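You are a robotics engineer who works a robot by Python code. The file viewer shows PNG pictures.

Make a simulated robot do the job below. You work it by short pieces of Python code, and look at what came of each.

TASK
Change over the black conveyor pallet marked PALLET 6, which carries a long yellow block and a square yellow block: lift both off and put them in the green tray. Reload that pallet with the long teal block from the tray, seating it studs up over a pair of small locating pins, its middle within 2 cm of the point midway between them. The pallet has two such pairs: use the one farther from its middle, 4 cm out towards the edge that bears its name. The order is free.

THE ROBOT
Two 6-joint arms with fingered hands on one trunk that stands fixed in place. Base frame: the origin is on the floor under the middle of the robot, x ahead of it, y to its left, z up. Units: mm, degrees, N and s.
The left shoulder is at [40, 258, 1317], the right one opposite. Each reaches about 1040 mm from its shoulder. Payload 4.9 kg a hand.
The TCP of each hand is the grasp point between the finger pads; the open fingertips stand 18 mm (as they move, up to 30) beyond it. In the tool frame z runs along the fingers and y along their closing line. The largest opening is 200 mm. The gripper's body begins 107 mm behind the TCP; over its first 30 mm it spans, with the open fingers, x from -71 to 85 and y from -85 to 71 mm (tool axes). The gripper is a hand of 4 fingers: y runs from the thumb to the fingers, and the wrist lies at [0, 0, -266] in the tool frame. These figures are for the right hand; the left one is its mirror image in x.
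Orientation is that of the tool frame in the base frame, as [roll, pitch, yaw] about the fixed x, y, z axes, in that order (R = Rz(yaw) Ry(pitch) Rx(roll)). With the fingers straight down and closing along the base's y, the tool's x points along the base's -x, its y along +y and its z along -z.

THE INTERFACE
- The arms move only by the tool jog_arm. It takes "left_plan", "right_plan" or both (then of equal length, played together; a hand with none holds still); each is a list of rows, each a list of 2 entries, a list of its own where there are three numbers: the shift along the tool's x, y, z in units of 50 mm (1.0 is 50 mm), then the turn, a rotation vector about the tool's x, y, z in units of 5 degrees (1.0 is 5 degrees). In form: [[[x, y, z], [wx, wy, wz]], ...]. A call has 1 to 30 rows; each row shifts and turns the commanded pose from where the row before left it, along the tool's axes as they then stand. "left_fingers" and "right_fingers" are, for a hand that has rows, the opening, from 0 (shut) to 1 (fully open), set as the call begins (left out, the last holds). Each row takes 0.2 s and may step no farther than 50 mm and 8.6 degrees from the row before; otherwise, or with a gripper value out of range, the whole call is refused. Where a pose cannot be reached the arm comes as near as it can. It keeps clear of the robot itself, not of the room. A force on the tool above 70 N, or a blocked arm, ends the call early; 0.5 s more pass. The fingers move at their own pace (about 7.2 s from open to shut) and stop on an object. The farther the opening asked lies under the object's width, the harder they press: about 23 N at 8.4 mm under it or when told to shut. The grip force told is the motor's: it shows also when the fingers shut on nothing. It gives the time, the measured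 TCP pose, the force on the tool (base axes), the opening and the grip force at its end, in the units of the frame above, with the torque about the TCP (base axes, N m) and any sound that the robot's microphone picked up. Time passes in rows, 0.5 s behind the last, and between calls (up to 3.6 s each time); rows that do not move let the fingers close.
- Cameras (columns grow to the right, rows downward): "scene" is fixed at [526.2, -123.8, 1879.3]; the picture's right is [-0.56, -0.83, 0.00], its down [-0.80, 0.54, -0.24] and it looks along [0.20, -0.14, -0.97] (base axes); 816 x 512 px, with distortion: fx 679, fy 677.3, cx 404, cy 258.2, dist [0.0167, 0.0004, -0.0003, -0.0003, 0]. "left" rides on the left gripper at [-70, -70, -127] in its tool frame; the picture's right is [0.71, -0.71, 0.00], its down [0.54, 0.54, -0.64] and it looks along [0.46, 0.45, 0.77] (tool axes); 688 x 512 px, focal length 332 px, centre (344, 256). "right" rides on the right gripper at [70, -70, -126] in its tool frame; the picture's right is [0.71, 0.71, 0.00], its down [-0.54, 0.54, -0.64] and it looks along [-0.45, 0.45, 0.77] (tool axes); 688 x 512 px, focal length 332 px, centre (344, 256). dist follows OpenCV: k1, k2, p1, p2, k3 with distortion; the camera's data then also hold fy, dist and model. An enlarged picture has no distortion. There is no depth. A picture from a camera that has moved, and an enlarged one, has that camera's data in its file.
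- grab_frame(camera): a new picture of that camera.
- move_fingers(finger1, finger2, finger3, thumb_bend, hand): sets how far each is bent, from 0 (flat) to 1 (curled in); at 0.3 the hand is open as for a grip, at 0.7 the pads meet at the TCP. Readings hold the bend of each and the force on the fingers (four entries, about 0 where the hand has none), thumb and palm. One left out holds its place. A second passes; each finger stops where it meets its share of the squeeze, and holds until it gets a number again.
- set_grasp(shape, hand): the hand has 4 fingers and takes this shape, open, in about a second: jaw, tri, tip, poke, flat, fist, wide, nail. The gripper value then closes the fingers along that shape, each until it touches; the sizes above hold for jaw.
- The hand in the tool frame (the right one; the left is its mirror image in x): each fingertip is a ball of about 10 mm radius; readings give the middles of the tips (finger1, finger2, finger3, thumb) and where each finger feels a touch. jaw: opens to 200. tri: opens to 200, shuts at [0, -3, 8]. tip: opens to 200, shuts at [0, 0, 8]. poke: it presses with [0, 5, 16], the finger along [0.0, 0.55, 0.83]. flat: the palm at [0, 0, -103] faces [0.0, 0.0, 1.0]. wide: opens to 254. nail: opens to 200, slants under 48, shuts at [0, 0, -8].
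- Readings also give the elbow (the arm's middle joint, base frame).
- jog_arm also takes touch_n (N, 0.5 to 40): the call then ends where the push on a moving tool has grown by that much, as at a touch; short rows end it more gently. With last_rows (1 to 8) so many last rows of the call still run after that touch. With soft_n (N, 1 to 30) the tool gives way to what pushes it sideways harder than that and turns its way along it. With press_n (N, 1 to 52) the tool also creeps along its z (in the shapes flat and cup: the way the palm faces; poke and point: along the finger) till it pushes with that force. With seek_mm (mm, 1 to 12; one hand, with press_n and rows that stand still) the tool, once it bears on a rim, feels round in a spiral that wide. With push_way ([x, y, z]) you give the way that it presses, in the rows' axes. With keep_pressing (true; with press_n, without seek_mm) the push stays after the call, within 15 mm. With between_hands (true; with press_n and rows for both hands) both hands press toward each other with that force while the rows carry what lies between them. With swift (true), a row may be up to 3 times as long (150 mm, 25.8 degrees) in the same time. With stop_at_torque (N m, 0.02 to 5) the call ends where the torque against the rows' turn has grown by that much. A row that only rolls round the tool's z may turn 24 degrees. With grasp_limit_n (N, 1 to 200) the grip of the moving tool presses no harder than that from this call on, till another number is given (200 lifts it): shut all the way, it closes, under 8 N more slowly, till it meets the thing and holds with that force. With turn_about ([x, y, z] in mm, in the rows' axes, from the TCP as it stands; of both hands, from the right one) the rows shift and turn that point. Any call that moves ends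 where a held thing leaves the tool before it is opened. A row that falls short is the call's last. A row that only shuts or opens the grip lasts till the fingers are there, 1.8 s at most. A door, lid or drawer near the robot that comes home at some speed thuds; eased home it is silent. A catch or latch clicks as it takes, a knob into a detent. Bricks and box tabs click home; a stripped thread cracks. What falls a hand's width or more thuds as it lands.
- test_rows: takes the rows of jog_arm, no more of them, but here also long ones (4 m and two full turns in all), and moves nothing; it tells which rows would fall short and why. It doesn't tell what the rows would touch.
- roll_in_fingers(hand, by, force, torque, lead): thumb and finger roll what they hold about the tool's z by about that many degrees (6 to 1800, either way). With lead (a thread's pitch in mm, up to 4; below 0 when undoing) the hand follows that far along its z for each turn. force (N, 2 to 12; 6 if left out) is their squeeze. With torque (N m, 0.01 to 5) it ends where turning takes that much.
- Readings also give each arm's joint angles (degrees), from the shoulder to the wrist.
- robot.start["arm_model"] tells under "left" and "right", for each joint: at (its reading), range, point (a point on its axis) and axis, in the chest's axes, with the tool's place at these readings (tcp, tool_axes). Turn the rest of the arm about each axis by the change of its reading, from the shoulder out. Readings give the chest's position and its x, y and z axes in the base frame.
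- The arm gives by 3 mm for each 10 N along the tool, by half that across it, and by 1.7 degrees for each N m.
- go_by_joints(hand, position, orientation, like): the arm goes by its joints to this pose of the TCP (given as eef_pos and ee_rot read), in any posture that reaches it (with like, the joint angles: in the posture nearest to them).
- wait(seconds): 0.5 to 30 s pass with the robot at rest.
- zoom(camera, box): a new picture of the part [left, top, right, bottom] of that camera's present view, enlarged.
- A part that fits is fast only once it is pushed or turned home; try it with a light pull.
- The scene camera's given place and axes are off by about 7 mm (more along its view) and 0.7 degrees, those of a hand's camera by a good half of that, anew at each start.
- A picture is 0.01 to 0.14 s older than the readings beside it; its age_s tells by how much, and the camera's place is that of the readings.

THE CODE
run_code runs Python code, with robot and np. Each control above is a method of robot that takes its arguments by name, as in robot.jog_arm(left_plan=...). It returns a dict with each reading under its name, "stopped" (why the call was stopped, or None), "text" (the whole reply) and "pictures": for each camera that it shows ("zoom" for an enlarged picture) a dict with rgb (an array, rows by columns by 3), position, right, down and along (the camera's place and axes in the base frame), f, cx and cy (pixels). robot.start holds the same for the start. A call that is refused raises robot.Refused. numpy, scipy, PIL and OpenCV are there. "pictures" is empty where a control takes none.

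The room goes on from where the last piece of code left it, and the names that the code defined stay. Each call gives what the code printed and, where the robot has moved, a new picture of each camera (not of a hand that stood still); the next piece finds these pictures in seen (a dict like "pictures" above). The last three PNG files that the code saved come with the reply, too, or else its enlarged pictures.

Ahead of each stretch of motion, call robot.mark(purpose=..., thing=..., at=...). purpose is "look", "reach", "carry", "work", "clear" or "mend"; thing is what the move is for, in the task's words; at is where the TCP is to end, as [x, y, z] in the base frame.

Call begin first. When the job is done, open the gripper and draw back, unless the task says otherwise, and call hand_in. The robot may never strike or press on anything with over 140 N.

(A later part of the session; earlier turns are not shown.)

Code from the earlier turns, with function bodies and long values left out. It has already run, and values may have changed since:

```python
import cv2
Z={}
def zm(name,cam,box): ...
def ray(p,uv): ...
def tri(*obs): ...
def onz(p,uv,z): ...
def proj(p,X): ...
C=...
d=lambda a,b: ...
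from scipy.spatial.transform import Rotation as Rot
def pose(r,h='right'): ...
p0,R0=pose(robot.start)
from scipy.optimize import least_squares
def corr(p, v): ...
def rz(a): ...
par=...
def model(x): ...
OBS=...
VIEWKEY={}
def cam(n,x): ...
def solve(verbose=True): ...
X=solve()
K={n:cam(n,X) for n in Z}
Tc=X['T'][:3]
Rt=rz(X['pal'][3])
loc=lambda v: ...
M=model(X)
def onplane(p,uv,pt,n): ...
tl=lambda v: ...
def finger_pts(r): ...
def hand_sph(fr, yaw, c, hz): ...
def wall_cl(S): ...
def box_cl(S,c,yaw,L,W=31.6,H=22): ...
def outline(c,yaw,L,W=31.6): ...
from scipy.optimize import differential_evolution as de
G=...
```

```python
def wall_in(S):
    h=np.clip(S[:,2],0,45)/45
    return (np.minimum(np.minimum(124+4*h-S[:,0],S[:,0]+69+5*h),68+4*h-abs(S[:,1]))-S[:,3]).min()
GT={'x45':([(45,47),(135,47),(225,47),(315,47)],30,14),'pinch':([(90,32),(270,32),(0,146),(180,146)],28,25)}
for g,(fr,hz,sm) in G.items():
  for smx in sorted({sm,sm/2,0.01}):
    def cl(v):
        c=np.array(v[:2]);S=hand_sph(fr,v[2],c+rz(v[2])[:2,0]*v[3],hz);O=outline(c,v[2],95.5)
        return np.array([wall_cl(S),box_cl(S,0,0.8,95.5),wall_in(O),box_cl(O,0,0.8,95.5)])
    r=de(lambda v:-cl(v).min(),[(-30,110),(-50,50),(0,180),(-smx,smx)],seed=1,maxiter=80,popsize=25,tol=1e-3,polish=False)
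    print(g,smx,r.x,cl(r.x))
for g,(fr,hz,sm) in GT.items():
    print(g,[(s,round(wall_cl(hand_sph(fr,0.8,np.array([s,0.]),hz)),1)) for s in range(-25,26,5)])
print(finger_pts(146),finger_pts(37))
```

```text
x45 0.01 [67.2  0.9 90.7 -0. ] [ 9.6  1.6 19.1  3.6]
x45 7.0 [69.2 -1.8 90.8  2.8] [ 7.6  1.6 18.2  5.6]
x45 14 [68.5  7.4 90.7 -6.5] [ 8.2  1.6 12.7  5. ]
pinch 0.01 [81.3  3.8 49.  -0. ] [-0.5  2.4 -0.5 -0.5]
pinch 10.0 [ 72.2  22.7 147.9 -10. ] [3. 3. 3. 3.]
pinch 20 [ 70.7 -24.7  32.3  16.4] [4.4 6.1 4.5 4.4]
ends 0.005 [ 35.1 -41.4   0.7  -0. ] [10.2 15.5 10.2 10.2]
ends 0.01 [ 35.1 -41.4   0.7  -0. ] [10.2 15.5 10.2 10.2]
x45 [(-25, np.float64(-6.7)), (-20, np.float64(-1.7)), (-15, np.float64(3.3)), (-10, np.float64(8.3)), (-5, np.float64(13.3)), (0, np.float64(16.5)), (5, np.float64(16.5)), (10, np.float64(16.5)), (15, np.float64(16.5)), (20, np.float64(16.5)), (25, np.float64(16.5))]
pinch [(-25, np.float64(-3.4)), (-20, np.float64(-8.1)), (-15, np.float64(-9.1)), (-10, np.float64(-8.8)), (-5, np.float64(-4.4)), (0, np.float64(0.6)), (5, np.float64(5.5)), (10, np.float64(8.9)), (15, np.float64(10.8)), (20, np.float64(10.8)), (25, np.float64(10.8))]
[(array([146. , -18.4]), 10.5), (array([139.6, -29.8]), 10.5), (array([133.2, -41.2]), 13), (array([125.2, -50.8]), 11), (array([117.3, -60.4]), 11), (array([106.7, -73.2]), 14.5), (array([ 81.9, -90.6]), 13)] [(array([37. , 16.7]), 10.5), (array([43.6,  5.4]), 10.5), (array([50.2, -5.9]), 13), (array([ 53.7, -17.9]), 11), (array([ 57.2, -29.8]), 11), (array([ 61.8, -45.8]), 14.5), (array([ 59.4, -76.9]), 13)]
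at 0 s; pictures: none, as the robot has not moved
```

```python
from scipy.interpolate import BSpline
last=robot.start
def Rdown(yaw):return Rot.from_euler('xyz',[180,0,yaw],degrees=True).as_matrix()
def rows_from(ps,Rs):
    return [[(Rs[i].T@(ps[i+1]-ps[i])/50).tolist(),(np.degrees(Rot.from_matrix(Rs[i].T@Rs[i+1]).as_rotvec())/5).tolist()] for i in range(len(ps)-1)]
def path(ctrl,Rend,n,turn=(0,1),ease=True,start=None):
    p,R=start or pose(last);c=np.array([p]+[np.array(v,float) for v in ctrl]);k=min(2,len(c)-1)
    t=np.r_[[0]*k,np.linspace(0,1,len(c)-k+1),[1]*k];dense=BSpline(t,c,k)(np.linspace(0,1,600))
    s=np.r_[0,np.cumsum(np.linalg.norm(np.diff(dense,axis=0),axis=1))];s/=max(s[-1],1e-9)
    u=np.linspace(0,1,n+1);e=(1-np.cos(np.pi*u))/2 if ease else u
    ps=np.array([np.interp(e,s,dense[:,i]) for i in range(3)]).T
    w=np.clip((u-turn[0])/(turn[1]-turn[0]),0,1);w=(1-np.cos(np.pi*w))/2
    rv=Rot.from_matrix(R.T@Rend).as_rotvec();Rs=[R@Rot.from_rotvec(rv*a).as_matrix() for a in w]
    return rows_from(ps,Rs),ps,Rs
def show(r):
    global last;last=r
    print('stopped:',r['stopped']);print('\n'.join(l for l in r['text'].split('\n') if not l.startswith(('left_','chest'))))
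keys=[(p0,R0),((660,-552,945),118.5),((660,-552,892),118.5),((813,-324,990),118.5),((813,-324,905),118.5),((740,-302,905),119.3),((740,-302,990),119.3),((654,-551,950),208.5),((654,-551,892),208.5),((743,-587,890),192),((740,-302,990),200),((740,-302,903),200)]
ps=[np.array(k[0],float) for k in keys];Rs=[k[1] if np.ndim(k[1]) else Rdown(k[1]) for k in keys]
print(robot.test_rows(right_plan=rows_from(ps,Rs))['text'])
AM=robot.start['arm_model']['right']
def fk(q):
    T=np.eye(4)
    for i in range(7):
        if i==2:continue
        Rm=Rot.from_rotvec(np.radians(q[i]-AM['at'][i])*np.array(AM['axis'][i])).as_matrix();pt=np.array(AM['point'][i])
        A=np.eye(4);A[:3,:3]=Rm;A[:3,3]=pt-Rm@pt;T=T@A
    return T[:3,:3]@AM['tcp']+T[:3,3]+[0,0,1317],T[:3,:3]@np.array(AM['tool_axes']).T
def ik(p,R,q):
    def f(v):
        a,B=fk(v);return np.r_[a-p,500*Rot.from_matrix(B.T@R).as_rotvec(),v[2]]
    return least_squares(f,q).x
q=np.array(AM['at'])
for p,R in zip(ps,Rs):q=ik(p,R,q);print(p,q)
```

```text
right hand would fall short: row 1, 2, 3, 4, 5, 6, 7, 8, 9, 10, 11 (row 1: joint 2 at its end (1 is at the shoulder); short by 34.0 mm and 5.0 degrees; another posture of the arm reaches the last pose)
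right fingertips at the last pose, as now bent (base frame): [[636.0, -340.0, 896.0], [701.0, -200.0, 896.0], [841.0, -265.0, 896.0], [776.0, -406.0, 896.0]]
[ 487.8 -553.1 1086.2] [-12.7 114.2  -0.  101.9 -94.   86.3 105.9]
[ 660. -552.  945.] [-63.8 150.   -0.   62.2 -32.6  60.9 117.9]
[ 660. -552.  892.] [-70.7 151.1  -0.   58.7 -27.5  57.3 116.8]
[ 813. -324.  990.] [-89.5 175.1  -0.    9.7 -29.4  96.6 117.3]
[ 813. -324.  905.] [-95.7 175.2  -0.    9.7 -25.2  87.9 120.9]
[ 740. -302.  905.] [-73.8 176.    0.   54.1 -17.8  60.9 131.4]
[ 740. -302.  990.] [-64.6 175.9  -0.   58.8 -20.3  66.4 130. ]
[ 654. -551.  950.] [-62.1 149.4  -0.   64.3 -33.9  60.3  28.9]
[ 654. -551.  892.] [-69.6 150.6   0.   60.7 -28.2  56.1  27.7]
[ 743. -587.  890.] [-97.5 155.4  -0.    9.7 -21.9  86.3  27.5]
[ 740. -302.  990.] [-115.4  176.2    0.   -39.4  -46.   131.    19.3]
[ 740. -302.  903.] [-119.9  176.3   -0.   -34.6  -37.   116.4   28.1]
at 0 s; pictures: scene
```

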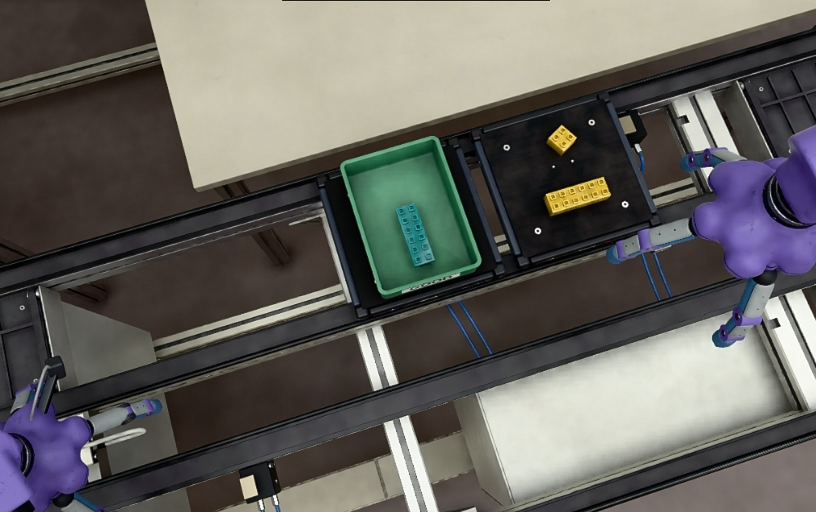

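```python
lo,hi=np.array(AM['range']).T;lo[2]=-.01;hi[2]=.01
def ikb(p,R,q):
    def f(v):
        a,B=fk(v);return np.r_[a-p,500*Rot.from_matrix(B.T@R).as_rotvec(),v[2]]
    r=least_squares(f,np.clip(q,lo+1e-3,hi-1e-3),bounds=(lo,hi),max_nfev=80);return r.x,np.linalg.norm(r.fun)
rng=np.random.default_rng(0)
def allik(p,R,n=30):
    S=[];best=1e9
    for _ in range(n):
        q,e=ikb(p,R,rng.uniform(lo,hi));best=min(best,e)
        if e<1 and not any(abs(q-s).max()<3 for s in S):S.append(q)
    return S,best
for i in [0,1,3,4,5,8,9]:
    S,b=allik(ps[i],Rs[i]);print(ps[i],round(b,1))
    for s in S:print('   ',s)
```

```text
[ 487.8 -553.1 1086.2] 0.0
    [  21.6   65.8    0.   101.9  138.1 -156.5   19.1]
    [-12.7 114.2  -0.  101.9 -94.   86.3 105.9]
    [-12.7 114.2   0.  101.9 136.3 -86.3 -23.9]
[ 660. -552.  945.] 0.0
    [  44.3   30.     0.    62.2   76.6 -140.5   11.5]
    [ 44.3  30.    0.   62.2 147.9 140.5  82.8]
[ 813. -324.  990.] 3.8
[ 813. -324.  905.] 13.8
[ 740. -302.  905.] 0.0
    [ 50.2   4.   -0.   54.2 134.5 131.7 100.2]
    [  50.2    4.    -0.    54.2   50.7 -131.7   16.4]
[ 654. -551.  892.] 0.0
    [ 40.5  29.4   0.   60.7 155.  131.   -0.5]
    [  40.5   29.4    0.    60.7   70.3 -131.   -85.2]
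[ 743. -587.  890.] 16.7
at 0 s; pictures: none, as the robot has not moved
```

```python
def lean(dirdeg,a):
    # fingers point outward toward dirdeg by a degrees
    return Rot.from_rotvec(np.radians(a)*np.array([np.sin(np.radians(dirdeg)),-np.cos(np.radians(dirdeg)),0])).as_matrix()
qa=np.array(AM['at'])
for q1 in ([44.3,30,0,62.2,76.6,-140.5,11.5],[44.3,30,0,62.2,147.9,140.5,82.8]):
    q1,e=ikb(np.array([645,-550,1010.]),Rdown(118.5),np.array(q1));print(q1,e)
    for t in np.linspace(0,1,11):
        p,R=fk(qa+(q1-qa)*t);print('  ',p,np.round(R[:,2],2).tolist(),round(min((p+R@v)[2] for v in np.array([[120,0,18],[-120,0,18],[0,120,18],[0,-120,18]]))))
qn=np.array([44.3,30,0,62.2,76.6,-140.5,11.5])
for a in (4,5,6,7,8,10):
    print(a,ikb(np.array([813,-324,905.]),lean(-16.5,a)@Rdown(118.5),qn),ikb(np.array([743,-587,889.]),lean(0,a)@Rdown(192),qn))
```

```text
[  45.8   32.3   -0.    68.9   95.8 -160.5   30.1] 8.574901091746593e-13
   [ 486.8 -553.7 1087.2] [0.0, 0.0, -1.0] 1069
   [ 595.1 -511.9 1135.5] [0.44, 0.3, -0.85] 1067
   [ 685.8 -520.9 1239.5] [0.8, 0.39, -0.45] 1148
   [ 730.9 -598.8 1346.4] [0.98, 0.19, -0.02] 1251
   [ 727.7 -720.9 1394.8] [0.95, -0.2, 0.22] 1295
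   [ 697.8 -832.  1355.2] [0.8, -0.58, 0.14] 1243
   [ 667.5 -879.  1248.5] [0.61, -0.77, -0.19] 1130
   [ 649.5 -843.8 1128.1] [0.44, -0.69, -0.58] 1025
   [ 641.  -749.6 1042.5] [0.28, -0.43, -0.86] 974
   [ 637.2 -640.8 1007.8] [0.12, -0.16, -0.98] 972
   [ 645. -550. 1010.] [0.0, -0.0, -1.0] 992
[ 45.8  32.3   0.   68.9 133.6 160.6  67.9] 3.7518706303849287e-13
   [ 486.8 -553.7 1087.2] [0.0, 0.0, -1.0] 1069
   [ 475.8 -451.4 1135. ] [-0.01, 0.53, -0.85] 1070
   [ 473.9 -382.5 1248.9] [0.01, 0.91, -0.42] 1156
   [ 458.6 -388.2 1394.9] [-0.04, 0.99, 0.17] 1300
   [ 422.  -478.8 1515.1] [-0.2, 0.71, 0.67] 1444
   [ 378.  -626.7 1555.4] [-0.4, 0.19, 0.9] 1525
   [ 355.1 -776.8 1492.8] [-0.56, -0.38, 0.73] 1424
   [ 378.5 -867.8 1348. ] [-0.58, -0.78, 0.25] 1242
   [ 452.6 -857.5 1177.7] [-0.43, -0.83, -0.35] 1072
   [ 554.8 -740.4 1048.9] [-0.19, -0.53, -0.83] 978
   [ 645. -550. 1010.] [0.0, -0.0, -1.0] 992
4 (array([  69.6,    4.6,    0. ,   18.1,   32. , -101.1,   -1.5]), np.float64(9.487170558200613e-13)) (array([ 71.1,  25.1,   0. ,   9.7,  38. , -94.3, -98.9]), np.float64(2.4702457042870662))
5 (array([  66.2,    4.5,    0. ,   24.5,   33.3, -103.8,   -0.1]), np.float64(1.2425828932840742e-12)) (array([ 67.3,  25.5,  -0. ,  16.2,  41.2, -97.1, -97.2]), np.float64(6.868085172899087e-13))
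6 (array([  63.9,    4.5,   -0. ,   28.9,   33.9, -105.2,    0.8]), np.float64(9.988142888466857e-13)) (array([  63.2,   25.9,    0. ,   23. ,   44.6, -100. ,  -95.1]), np.float64(5.935007832807878e-13))
7 (array([  61.9,    4.5,    0. ,   32.4,   34.2, -106.1,    1.3]), np.float64(9.668047652503584e-13)) (array([  60.6,   26.3,   -0. ,   27.3,   46.7, -101.3,  -93.9]), np.float64(5.928817149202594e-13))
8 (array([  60.2,    4.4,   -0. ,   35.5,   34.3, -106.6,    1.7]), np.float64(2.3025015753203382e-12)) (array([  58.4,   26.7,   -0. ,   30.8,   48.4, -102. ,  -93.1]), np.float64(8.828631314740296e-13))
10 (array([  57.3,    4.3,   -0. ,   40.6,   34.2, -107. ,    2.1]), np.float64(7.055040292535527e-13)) (array([  54.9,   27.5,   -0. ,   36.3,   51. , -102.4,  -92. ]), np.float64(1.2967499031220303e-12))
at 0 s; pictures: none, as the robot has not moved
```

```python
ph=np.array([652,-550,1010.]);Rh=lean(-16.5,4)@Rdown(118.5)
qh,e=ikb(ph,Rh,qn);print(qh,e)
robot.mark(purpose='reach',thing='long yellow block',at=[660,-552,893])
try:
    r=robot.go_by_joints(hand='right',position=ph.tolist(),orientation=Rot.from_matrix(Rh).as_euler('xyz',degrees=True).tolist(),like=qh.tolist())
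    show(r)
except robot.Refused as ex:print('refused',ex)
```

```text
[  43.5   33.1   -0.    72.4   89.6 -151.7   23.8] 1.0597578593272174e-12
stopped: None
time_s: 9.6
right_eef_pos: [652.3, -549.4, 1010.4]
right_ee_rot: [177.0, 3.0, 118.2]
right_ft_force: [-0.3, 0.0, 0.2]
right_wrist_torque: [-0.02, 0.03, 0.01]
right_finger_gap: 200.0
right_grasp_force: 0.0
right_shape: jaw
right_bend: [0.3, 0.3, 0.3, 0.3]
right_finger forces: [0.1, 0.0, 0.0, 0.0, 0.1, 0.0]
right_fingertips: [[108.7, -0.7, 8.0], [0.2, 109.5, 7.2], [-109.1, 0.2, 8.3], [1.0, -109.2, 7.6]]
right_joint angles: [43.5, 33.1, 0.0, 72.5, 89.4, -151.6, 23.8]
right_elbow: [278.8, -459.7, 1110.2]
at 10 s; pictures: scene, right
```

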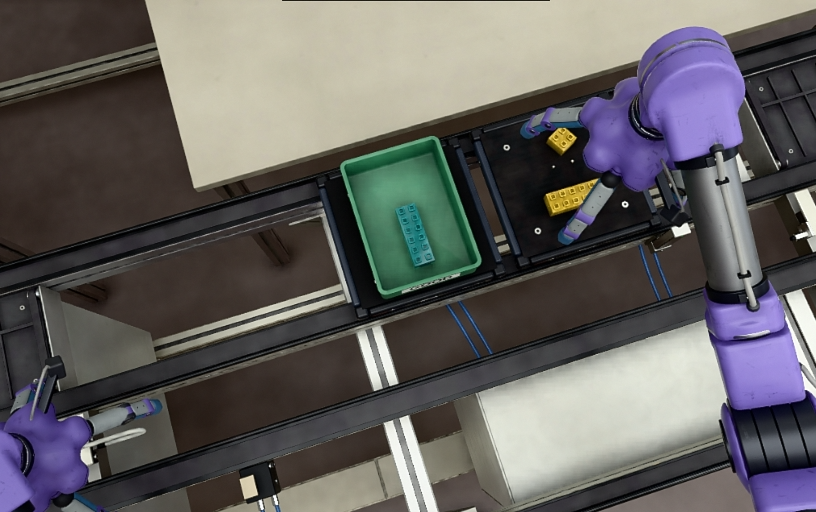

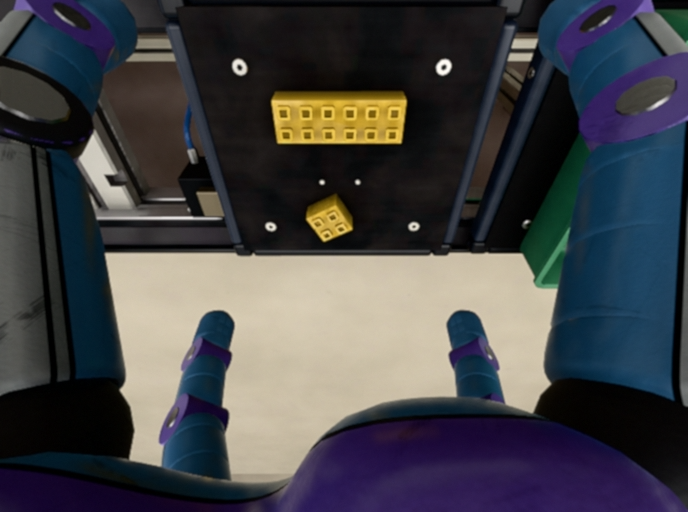

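```python
def overlay(n,keysel=None):
    M=model(X);c=cam(n,X) if n not in VIEWKEY or VIEWKEY[n] in X else corr(Z[n],X['rc'])
    im=Z[n]['rgb'].copy();out={}
    for k,v in M.items():
        if k[0] in 'fl' or (keysel and not k.startswith(keysel)):continue
        uv=proj(c,v)
        if 0<=uv[0]<im.shape[1] and 0<=uv[1]<im.shape[0]:
            out[k]=uv.round(1).tolist();cv2.circle(im,(int(uv[0]),int(uv[1])),2,(255,0,0),-1)
    print(n,out);return im
zm('r1_a','right',[220,50,465,250])
zm('r1_b','right',[262,70,416,190])
zm('r1_c','right',[255,160,430,260])
for n in ['r1_a','r1_b','r1_c']:overlay(n)
```

```text
r1_a 850.1 347.8 527.4 (512, 688, 3)
r1_b 1416.8 365.3 793.6 (512, 688, 3)
r1_c 1305.5 349.9 436.8 (512, 688, 3)
r1_a {'sc_fl': [526.5, 450.1], 'L_fl': [495.4, 234.1], 'S_fl': [369.9, 457.6], 'Lb_fl': [488.0, 207.0], 'Sb_fl': [369.0, 426.3], 'sc_fr': [158.7, 450.2], 'L_fr': [178.1, 234.4], 'S_fr': [297.1, 488.1], 'Lb_fr': [186.7, 207.4], 'Sb_fr': [299.1, 456.5], 'sc_nr': [76.5, 38.0], 'L_nr': [162.0, 124.5], 'S_nr': [252.0, 430.7], 'Lb_nr': [172.2, 101.1], 'Sb_nr': [256.1, 399.7], 'sc_nl': [603.8, 37.9], 'L_nl': [509.2, 124.1], 'S_nl': [327.9, 396.2], 'Lb_nl': [500.3, 100.7], 'Sb_nl': [328.8, 365.6], 'pin_l': [388.1, 336.3], 'pin_r': [295.4, 336.3]}
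r1_b {'L_fl': [611.4, 304.7], 'Lb_fl': [598.9, 259.7], 'L_fr': [82.5, 305.3], 'Lb_fr': [96.8, 260.3], 'L_nr': [55.6, 122.2], 'Lb_nr': [72.6, 83.2], 'L_nl': [634.3, 121.4], 'Lb_nl': [619.5, 82.5], 'pin_l': [432.5, 475.1], 'pin_r': [278.0, 475.1]}
r1_c {'sc_fl': [624.3, 318.1], 'S_fl': [383.8, 329.5], 'Sb_fl': [382.4, 281.5], 'sc_fr': [59.5, 318.2], 'S_fr': [272.1, 376.4], 'Sb_fr': [275.2, 327.9], 'S_nr': [202.8, 288.3], 'Sb_nr': [209.1, 240.7], 'S_nl': [319.4, 235.3], 'Sb_nl': [320.7, 188.4], 'pin_l': [411.8, 143.3], 'pin_r': [269.5, 143.4]}
at 10 s; pictures: r1_a.png, r1_b.png, r1_c.png
```

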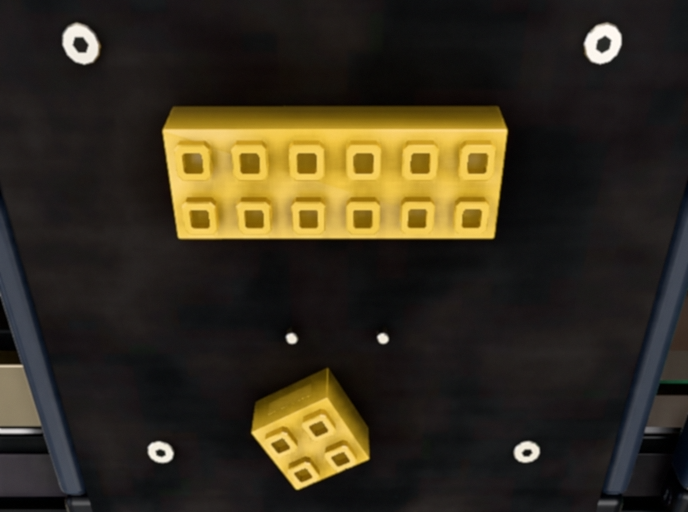

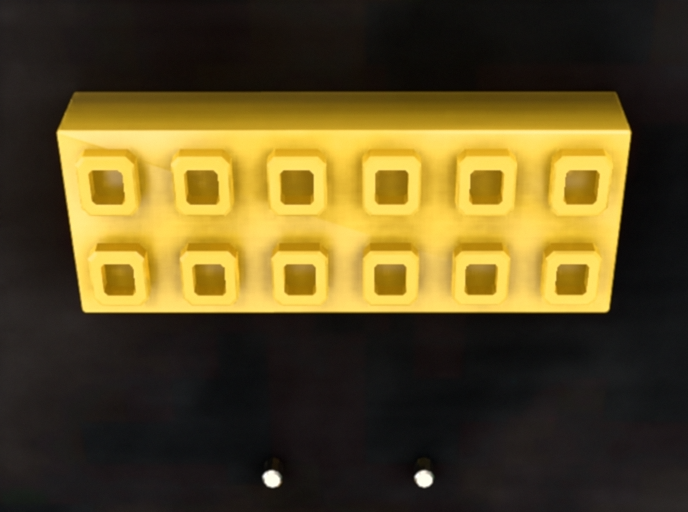

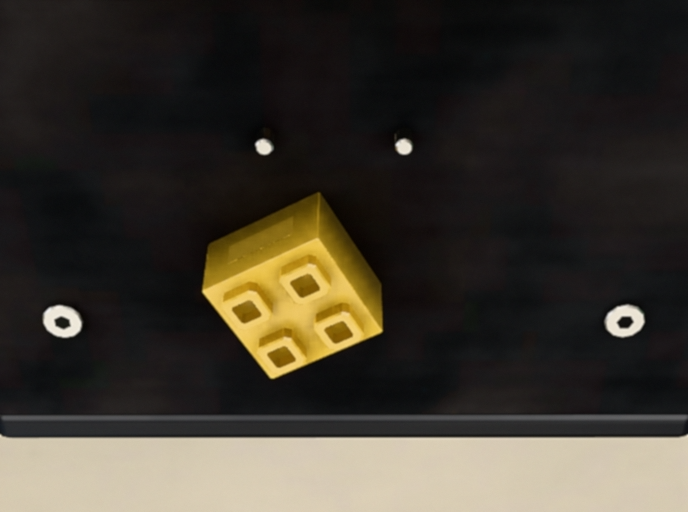

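```python
model0=model
par['piny']=(np.zeros(1),[5]);par['v0']=(np.zeros(6),[.5,.5,.5,.1,.1,.1]);par['v1']=(np.zeros(6),[.5,.5,.5,.1,.1,.1])
def model(x):
    M=model0(x)
    for k in('pin_l','pin_r'):M[k]=M[k]+rz(x['pal'][3])[:,1]*x['piny'][0]
    return M
for n in['r_long','r_pal2']:VIEWKEY[n]='v0'
for n in['r1_a','r1_b','r1_c']:VIEWKEY[n]='v1'
OBS+=[('sc_nr','r1_a',(81,44),1),('sc_nl','r1_a',(603,44),1),('sc_fr','r1_c',(62,322),1.2),('sc_fl','r1_c',(624.5,321.5),1.2),
('L_nr','r1_b',(57,130),1.5),('L_nl','r1_b',(631,130),1.5),('L_fr','r1_b',(83,312),1.5),('L_fl','r1_b',(610,312),1.5),('Lb_nr','r1_b',(74,92),1.5),('Lb_nl','r1_b',(617,92),1.5),
('pin_r','r1_b',(272,479),1.5),('pin_l','r1_b',(424,479),1.5),
('S_fl','r1_c',(383,332),1.5),('S_fr','r1_c',(273,379),1.5),('S_nr','r1_c',(202,291),1.5),('S_nl','r1_c',(319,238),1.5),('Sb_nl','r1_c',(320,192),1.5),('Sb_nr','r1_c',(208,244),1.5)]
X=solve()
```

```text
sc [4.36, -0.95, -0.13, -0.42, 0.39, -0.32] +- [2.4, 1.9, 1.4, 0.1, 0.1, 0.1]
rc [0.83, 3.76, 8.83, -0.02, 0.09, 0.04] +- [0.7, 0.8, 0.9, 0.1, 0.1, 0.1]
h0 [-0.37, -0.36, -0.06] +- [0.5, 0.6, 0.6]
hl [0.21, 0.01, 0.05] +- [0.6, 0.6, 0.6]
pal [694.46, -561.23, 860.59, -16.52] +- [0.8, 0.7, 1.3, 0.1]
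scr [73.19, 73.12] +- [0.2, 0.2]
L [654.68, -551.34, -16.49] +- [0.8, 0.7, 0.1]
dim [95.46, 31.61, 18.88] +- [0.2, 0.1, 0.2]
S [744.05, -588.22, 12.17] +- [0.9, 0.7, 0.3]
T [740.58, -302.39, 873.39, -15.72] +- [0.7, 0.6, 1.5, 0.2]
pin [18.36, 16.04, 4.81] +- [0.3, 0.1, 0.5]
j [93.05, -57.6, 11.46, 106.3, -18.11, 10.45] +- [0.3, 0.8, 0.3, 0.3, 0.8, 0.2]
plate [110.0, 110.0] +- [50.0, 50.0]
piny [-1.92] +- [0.2]
v0 [-0.1, 0.08, 0.36, 0.02, 0.02, 0.04] +- [0.4, 0.4, 0.5, 0.1, 0.1, 0.1]
v1 [0.09, -0.18, -0.45, 0.05, 0.05, -0.02] +- [0.4, 0.4, 0.5, 0.1, 0.1, 0.1]
rms 0.5746812785865624 [('S_nl', 'r_long', [-2.9, 1.0])]
at 10 s; pictures: none, as the robot has not moved
```

```python
U=rz(-16.5)[:,0];V=rz(-16.5)[:,1];EZ=np.array([0,0,1.])
Lc=np.r_[X['L'][:2],X['pal'][2]]
Rg=lean(-16.5,1)@Rdown(118.5)
pg=Lc+5.7*U+31*EZ
robot.mark(purpose='reach',thing='long yellow block',at=pg.round(1).tolist())
rows,_,_=path([pg+22*EZ],Rg,17)
r=robot.jog_arm(right_plan=rows,right_fingers=0.44);show(r)
```

```text
stopped: None
time_s: 15.2
right_eef_pos: [659.2, -553.7, 913.4]
right_ee_rot: [179.4, 0.7, 118.7]
right_ft_force: [-0.1, 0.3, -0.8]
right_wrist_torque: [0.02, 0.0, 0.03]
right_finger_gap: 88.0
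right_grasp_force: 0.1
right_shape: jaw
right_bend: [0.52, 0.52, 0.52, 0.52]
right_finger forces: [0.0, 0.0, 0.0, 0.0, 0.0, 0.2]
right_fingertips: [[54.7, 0.2, 7.7], [-0.1, 53.7, 7.6], [-54.6, 0.6, 8.5], [0.1, -52.2, 8.5]]
right_joint angles: [41.7, 29.9, 0.0, 61.8, 72.1, -133.5, 6.4]
right_elbow: [279.2, -442.9, 1098.8]
right joints allow a turn about the tool's z of: [160.0, -170.0]
at 15 s; pictures: scene, right
```

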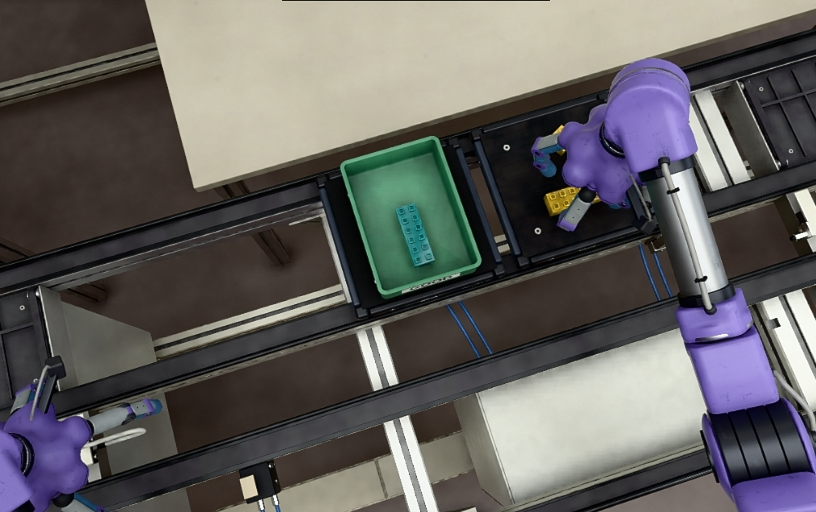

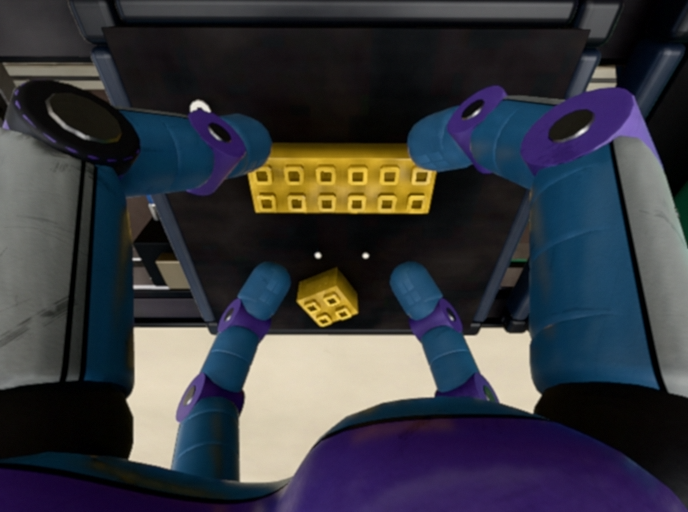

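```python
Z['r2']=seen['right'];c=cam('r2',X);p,R=pose(last);tl=lambda v:R.T@(v-p)
print('f1 distal',tl(onplane(c,(472,108),p-R[:,1]*10.4,R[:,1])),'mid',tl(onplane(c,(569,125),p-R[:,1]*11.4,R[:,1])))
print('f3 distal',tl(onplane(c,(229,313),p-R[:,1]*10.4,R[:,1])),'mid',tl(onplane(c,(190,397),p-R[:,1]*11.4,R[:,1])))
print('th distal',tl(onplane(c,(219,132),p+R[:,0]*10.4,R[:,0])),'mid',tl(onplane(c,(85,118),p+R[:,0]*14,R[:,0])))
print([proj(c,p+R@np.array(t)) for t in last['right_fingertips']])
zm('r2_a','right',[220,100,470,335]);overlay('r2_a');
```

```text
f1 distal [ 71.7 -10.4  -7.9] mid [ 82.3 -11.4 -48.7]
f3 distal [-71.9 -10.4  -7.9] mid [-80.7 -11.4 -50.3]
th distal [ 10.4 -64.3 -14.9] mid [ 14.  -84.  -53.7]
[array([436.8, 147.7]), array([410. , 284.4]), array([271.4, 284.7]), array([248.3, 150.8])]
r2_a 723.5 341.8 339.9 (512, 688, 3)
r2_a {'sc_fl': [544.8, 449.2], 'pl_fl': [620.1, 509.8], 'L_fl': [526.1, 251.1], 'S_fl': [372.8, 468.5], 'Lb_fl': [512.8, 212.4], 'Sb_fl': [371.1, 426.2], 'sc_fr': [141.8, 448.0], 'pl_fr': [65.2, 508.4], 'L_fr': [150.8, 249.9], 'S_fr': [291.4, 496.3], 'Lb_fr': [164.6, 211.3], 'Sb_fr': [294.1, 454.1], 'sc_nr': [29.2, 29.4], 'L_nr': [127.1, 132.6], 'S_nr': [240.6, 443.1], 'Lb_nr': [144.4, 98.9], 'Sb_nr': [246.4, 400.9], 'sc_nl': [664.1, 32.1], 'L_nl': [549.9, 134.1], 'S_nl': [326.4, 410.7], 'Lb_nl': [533.2, 100.3], 'Sb_nl': [327.3, 368.7], 'pin_l': [390.2, 343.1], 'pin_r': [286.2, 342.8]}
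at 15 s; pictures: r2_a.png
```

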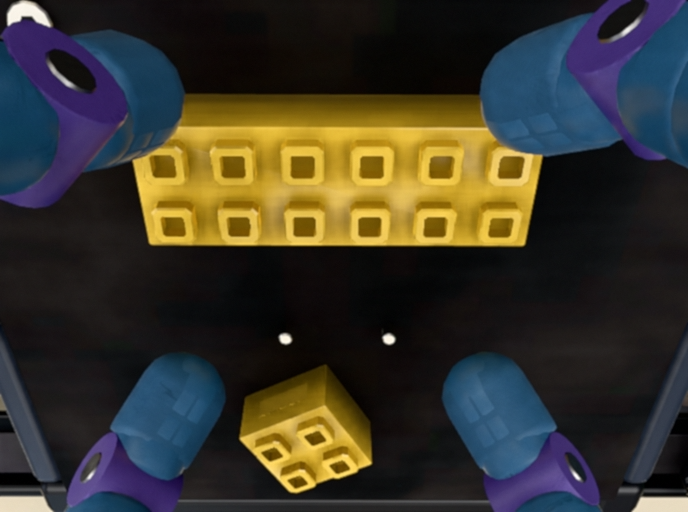

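```python
par['v2']=(np.zeros(6),[.5,.5,.5,.1,.1,.1]);VIEWKEY['r2_a']='v2'
OBS+=[('L_fr','r2_a',(150,245),1),('L_fl','r2_a',(525,246),1),('pin_r','r2_a',(285,339),1),('pin_l','r2_a',(389,339),1),('S_fl','r2_a',(372,464),1),('S_fr','r2_a',(291,493),1),('S_nr','r2_a',(239,438),1),('S_nl','r2_a',(325,406),1),('Sb_nl','r2_a',(326,365),1)]
X=solve(False);print({k:X[k] for k in['pal','L','S','T','rc','v2']})
Lc=np.r_[X['L'][:2],X['pal'][2]]
Rg=lean(-16.5,4)@Rdown(118.5)
pg=Lc+5.2*U+22.7*EZ
robot.mark(purpose='reach',thing='long yellow block',at=pg.round(1).tolist())
rows,_,_=path([pg],Rg,6)
r=robot.jog_arm(right_plan=rows,touch_n=4,grasp_limit_n=12);show(r);print(pg)
```

```text
{'pal': array([ 694.2, -561.2,  860.2,  -16.5]), 'L': array([ 654.4, -551.3,  -16.5]), 'S': array([ 743.8, -588.2,   12.2]), 'T': array([ 740.4, -302.3,  873.2,  -15.7]), 'rc': array([1. , 3.9, 8.9, 0. , 0.1, 0. ]), 'v2': array([ 0.1,  0.5, -0. , -0.1,  0. , -0. ])}
stopped: None
time_s: 17.1
right_eef_pos: [659.6, -553.3, 883.3]
right_ee_rot: [177.5, 2.8, 118.5]
right_ft_force: [0.0, -0.9, 0.7]
right_wrist_torque: [0.02, -0.02, -0.01]
right_finger_gap: 88.0
right_grasp_force: 0.0
right_shape: jaw
right_bend: [0.52, 0.52, 0.52, 0.52]
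right_finger forces: [0.5, 0.0, 0.1, 0.1, 0.0, 0.0]
right_fingertips: [[54.7, 0.2, 7.7], [-0.1, 53.7, 7.6], [-54.6, 0.6, 8.5], [0.1, -52.2, 8.5]]
right_touch: [[53.6, -6.8, 19.6], -, -, -]
right_joint angles: [37.7, 30.0, 0.0, 63.7, 67.7, -125.1, 2.1]
right_elbow: [263.3, -444.4, 1083.0]
right joints allow a turn about the tool's z of: [170.0, -170.0]
[ 659.4 -552.8  882.9]
at 17 s; pictures: scene, right
```

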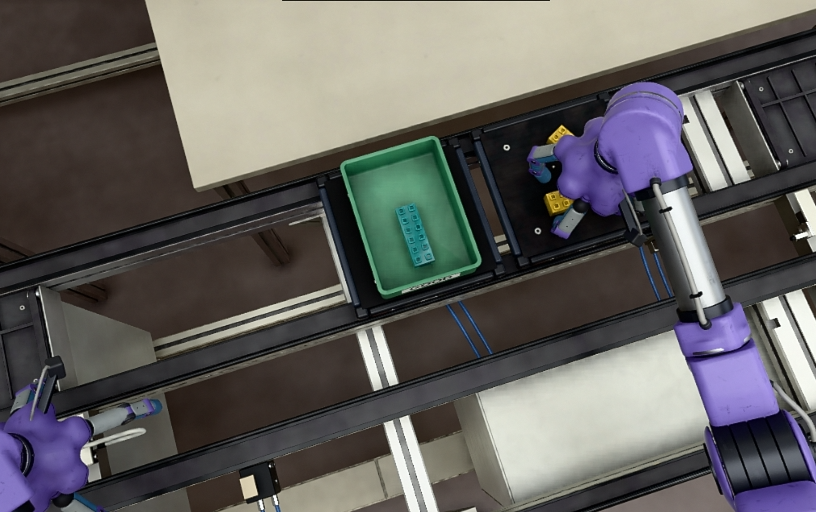

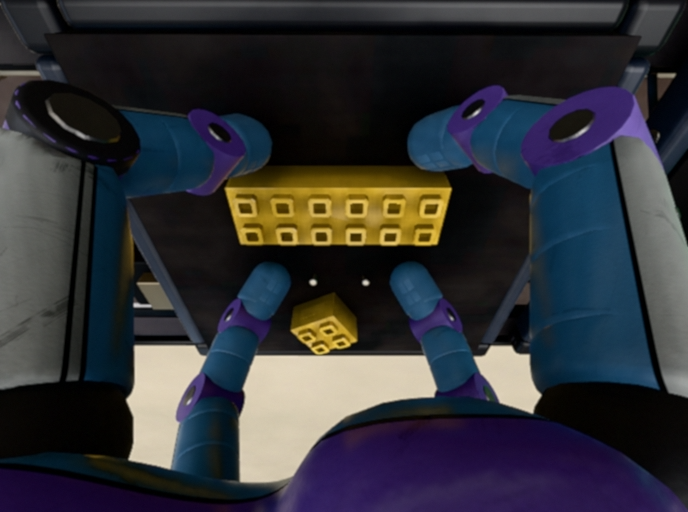

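```python
bend=lambda r:0.3+(110-r)/250
r=robot.move_fingers(hand='right',finger1=bend(43),thumb_bend=bend(43),finger2=bend(28),finger3=bend(28));show(r)
```

```text
stopped: None
time_s: 18.3
right_eef_pos: [658.5, -552.9, 883.1]
right_ee_rot: [177.5, 2.8, 118.5]
right_ft_force: [-1.3, 1.5, 0.1]
right_mean force: [-0.59, 0.49, 1.25]
right_wrist_torque: [-0.03, -0.01, 0.01]
right_finger_gap: 46.2
right_grasp_force: 0.0
right_shape: fingers
right_bend: [0.57, 0.56, 0.56, 0.56]
right_finger forces: [0.4, 0.1, 0.0, 0.1, 0.2, 0.0]
right_fingertips: [[40.8, -0.1, 7.9], [0.1, 42.6, 10.6], [-42.8, -0.1, 10.1], [0.9, -45.4, 8.1]]
right_touch: [[34.6, 6.6, 8.9], -, -, -]
right_joint angles: [37.6, 30.0, 0.0, 63.7, 67.7, -125.1, 2.0]
right_elbow: [263.3, -444.4, 1083.0]
at 18 s; pictures: scene, right
```

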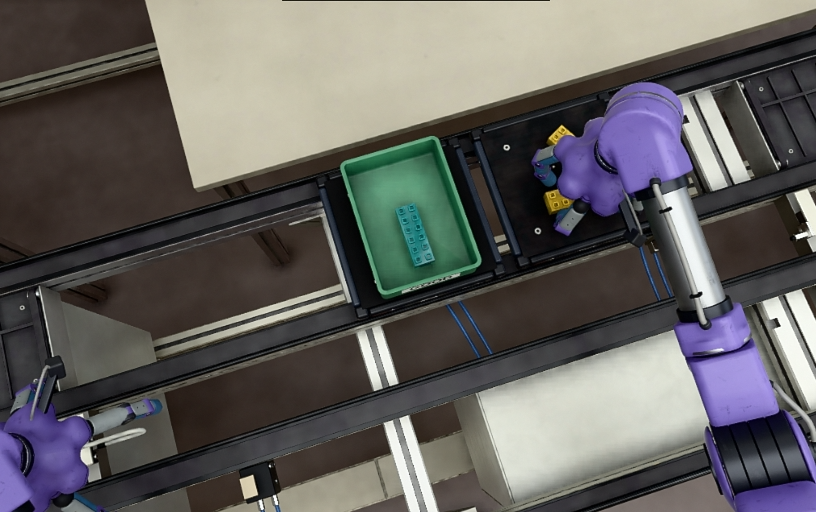

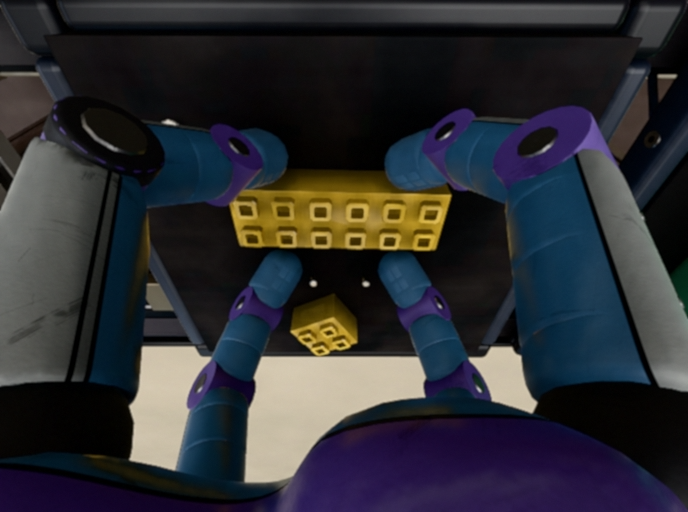

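```python
r=robot.wait(seconds=0.6);show(r)
```

```text
stopped: None
time_s: 18.9
right_eef_pos: [658.8, -552.9, 883.3]
right_ee_rot: [177.5, 2.8, 118.5]
right_ft_force: [-0.1, -1.0, 0.2]
right_mean force: [0.11, 0.41, 0.43]
right_wrist_torque: [0.01, 0.03, -0.01]
right_finger_gap: 48.8
right_grasp_force: 0.0
right_shape: fingers
right_bend: [0.56, 0.6, 0.6, 0.56]
right_finger forces: [0.2, 0.1, 0.1, 0.1, 0.1, 0.0]
right_fingertips: [[44.9, 0.7, 8.4], [0.5, 33.9, 8.4], [-33.7, 0.1, 9.5], [0.9, -45.4, 8.1]]
right_joint angles: [37.6, 30.0, 0.0, 63.7, 67.7, -125.1, 2.0]
right_elbow: [263.3, -444.4, 1083.0]
at 19 s; pictures: scene
```

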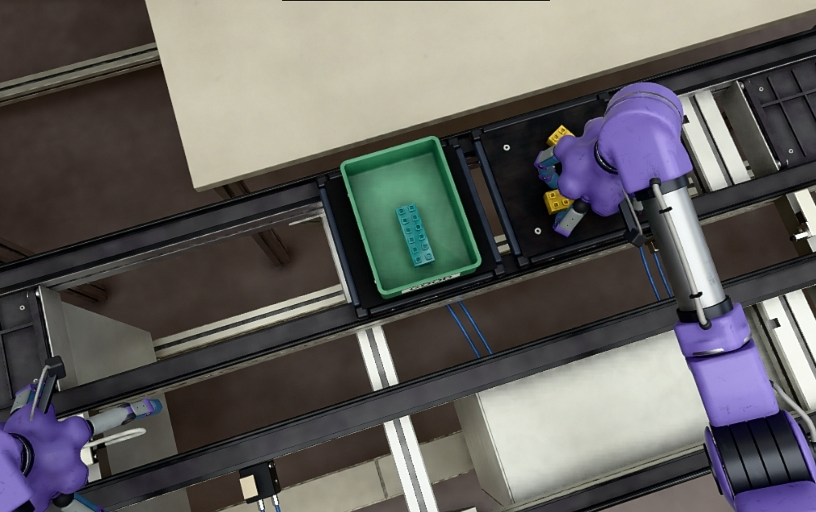

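```python
r=robot.wait(seconds=1.0);show(r)
zm('r3_a','right',[210,110,480,330]);
```

```text
stopped: None
time_s: 19.9
right_eef_pos: [658.7, -552.9, 883.3]
right_ee_rot: [177.5, 2.7, 118.5]
right_ft_force: [-0.1, 0.3, -0.4]
right_mean force: [-0.52, -0.04, 0.51]
right_wrist_torque: [0.01, 0.03, 0.01]
right_finger_gap: 48.6
right_grasp_force: 0.3
right_shape: fingers
right_bend: [0.56, 0.62, 0.62, 0.56]
right_finger forces: [0.2, 0.0, 0.0, 0.0, 0.0, 0.0]
right_fingertips: [[44.9, 0.7, 8.4], [-0.3, 30.5, 8.2], [-30.2, 0.2, 8.0], [0.9, -45.4, 8.1]]
right_joint angles: [37.6, 30.0, 0.0, 63.7, 67.7, -125.1, 2.0]
right_elbow: [263.3, -444.4, 1083.0]
r3_a 772.8 341.7 339.8 (512, 688, 3)
at 20 s; pictures: scene, r3_a.png
```

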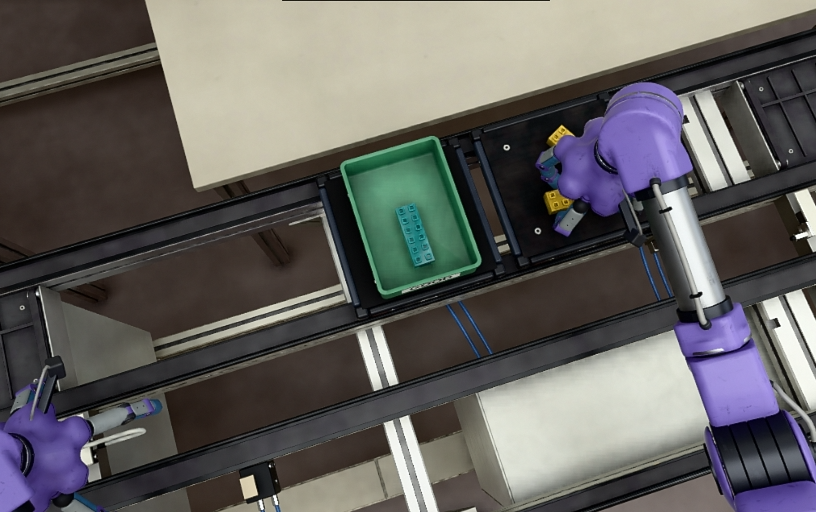

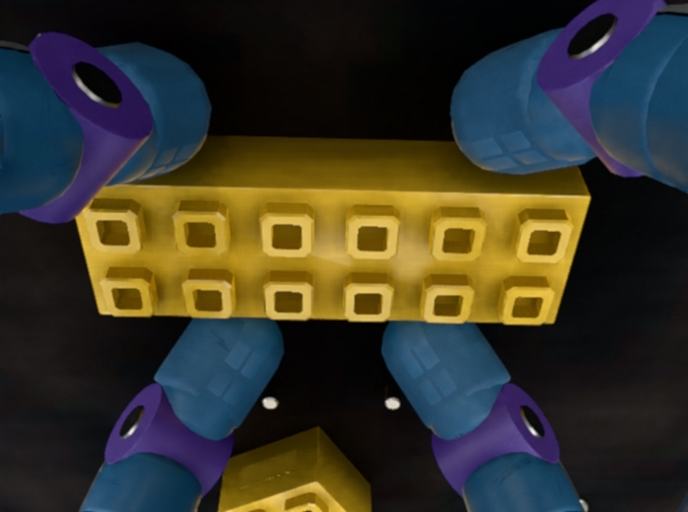

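```python
bend=lambda r:0.3+(112.2-r)/250
r=robot.move_fingers(hand='right',finger1=bend(38.5),thumb_bend=bend(38.5),finger2=bend(24),finger3=bend(24));show(r)
zm('r3_a','right',[210,110,480,330]);
```

```text
stopped: None
time_s: 21.1
right_eef_pos: [658.1, -554.6, 884.2]
right_ee_rot: [177.7, 2.7, 118.5]
right_ft_force: [-5.5, -0.5, 2.1]
right_mean force: [-2.92, -0.35, 1.47]
right_wrist_torque: [0.03, -0.02, -0.08]
right_finger_gap: 38.9
right_grasp_force: 9.0
right_shape: fingers
right_bend: [0.58, 0.62, 0.62, 0.59]
right_finger forces: [3.1, 2.9, 4.0, 0.1, 8.8, 0.1]
right_fingertips: [[38.7, 0.6, 9.0], [-0.8, 27.9, 11.1], [-28.4, 1.0, 11.6], [0.4, -37.9, 7.6]]
right_touch: [[34.3, 3.6, 10.1], [5.2, 21.6, 10.6], [-22.0, -5.4, 9.9], [-4.6, -32.3, 8.1]]
right_joint angles: [37.5, 30.1, 0.0, 63.9, 67.9, -125.4, 2.3]
right_elbow: [263.3, -444.4, 1083.0]
r3_a 772.8 341.7 339.8 (512, 688, 3)
at 21 s; pictures: scene, right, r3_a.png
```

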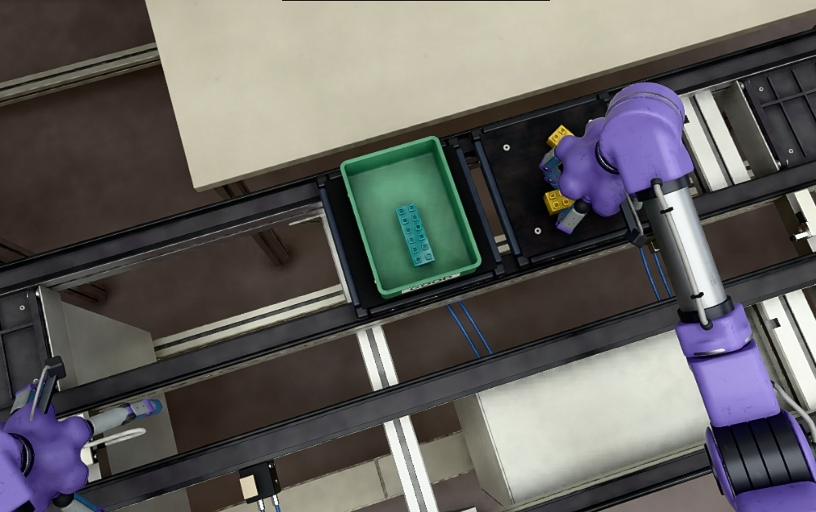

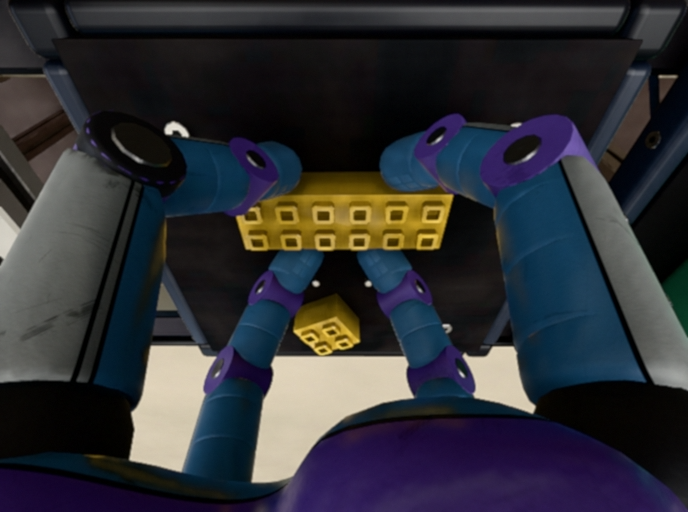

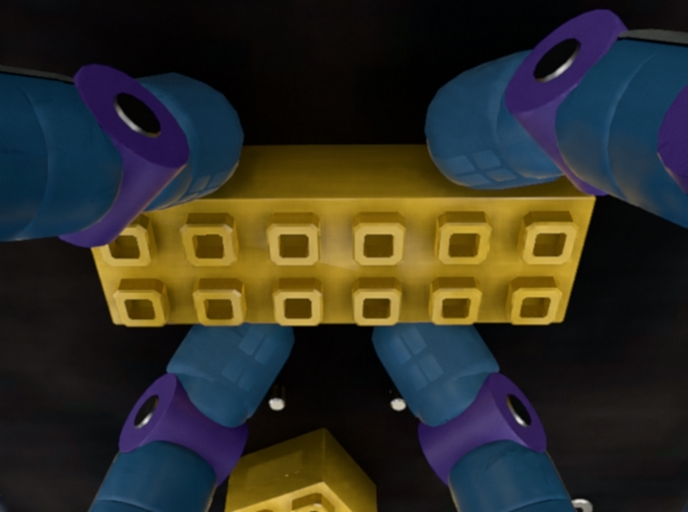

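```python
r=robot.move_fingers(hand='right',finger1=bend(43),thumb_bend=bend(43.5),finger2=bend(19.5),finger3=bend(19.5));show(r)
zm('r3_a','right',[210,110,480,330]);
```

```text
stopped: None
time_s: 22.3
right_eef_pos: [658.8, -551.9, 884.0]
right_ee_rot: [177.4, 2.9, 118.5]
right_ft_force: [0.8, -0.1, 2.4]
right_mean force: [-1.08, -0.26, 1.58]
right_wrist_torque: [-0.01, -0.01, 0.0]
right_finger_gap: 47.8
right_grasp_force: 2.8
right_shape: fingers
right_bend: [0.56, 0.62, 0.63, 0.57]
right_finger forces: [0.7, 1.7, 1.4, 0.1, 1.8, 0.0]
right_fingertips: [[44.7, -0.2, 7.9], [0.0, 25.1, 12.7], [-25.3, 0.0, 11.2], [-0.4, -44.2, 8.2]]
right_touch: [[38.0, 6.2, 10.0], [6.0, 21.3, 14.6], [-19.3, -6.0, 11.8], [-6.0, -38.7, 8.5]]
right_joint angles: [37.6, 30.0, 0.0, 63.9, 67.7, -125.1, 2.1]
right_elbow: [263.3, -444.4, 1083.0]
r3_a 772.8 341.7 339.8 (512, 688, 3)
at 22 s; pictures: scene, right, r3_a.png
```

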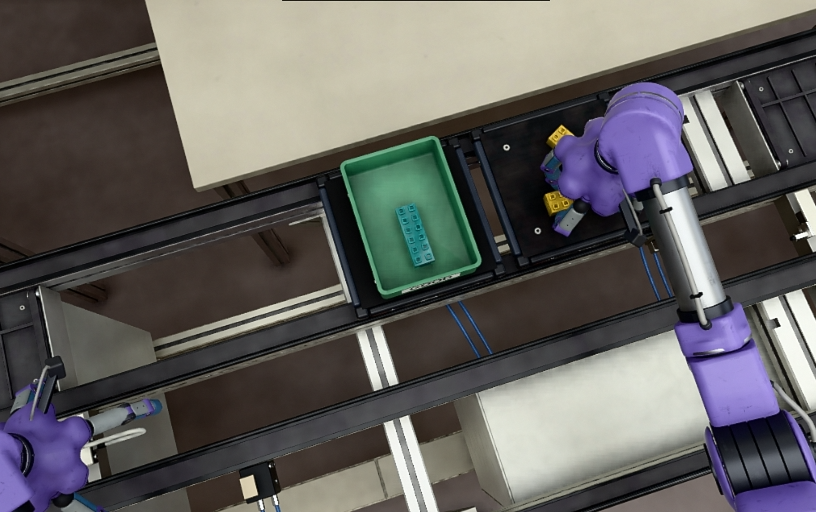

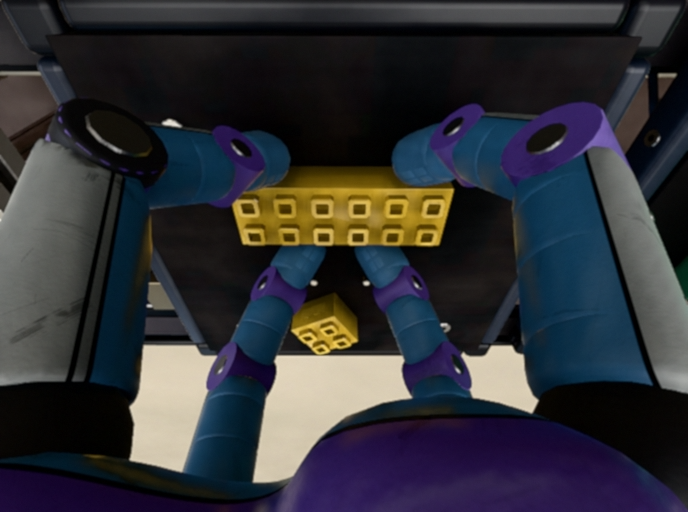

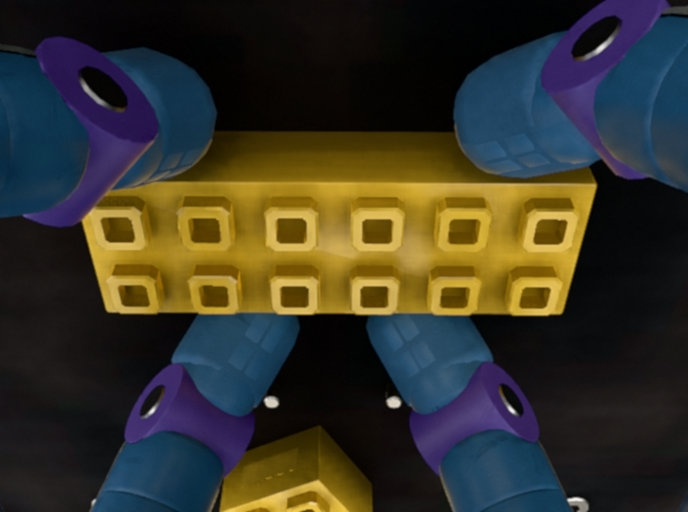

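```python
Tc=X['T'][:3].copy()
p_pick,R_pick=pose(last)
pset=Tc+74.5*U+24*EZ
robot.mark(purpose='carry',thing='long yellow block',at=pset.round(1).tolist())
rows,_,_=path([p_pick+25*EZ],R_pick,7)
r=robot.jog_arm(right_plan=rows);show(r)
zm('r4_a','right',[210,110,480,330]);
```

```text
stopped: None
time_s: 23.9
right_eef_pos: [659.6, -551.8, 907.0]
right_ee_rot: [177.5, 2.8, 118.5]
right_ft_force: [-0.7, -0.3, 0.2]
right_wrist_torque: [0.0, -0.02, 0.01]
right_finger_gap: 47.8
right_grasp_force: 4.9
right_shape: fingers
right_bend: [0.56, 0.62, 0.63, 0.58]
right_finger forces: [2.4, 2.4, 2.8, 0.1, 3.0, 0.0]
right_fingertips: [[43.8, 1.9, 8.9], [-0.2, 25.3, 13.6], [-24.2, 0.9, 12.3], [0.3, -42.7, 9.4]]
right_touch: [[38.8, 7.7, 10.3], [5.3, 19.8, 11.8], [-19.5, -5.3, 12.4], [-5.5, -36.9, 9.3]]
right_joint angles: [38.7, 30.5, 0.0, 65.3, 70.6, -129.3, 5.0]
right_elbow: [267.8, -447.6, 1087.9]
right joints allow a turn about the tool's z of: [160.0, -170.0]
r4_a 772.8 341.7 339.8 (512, 688, 3)
at 24 s; pictures: scene, right, r4_a.png
```

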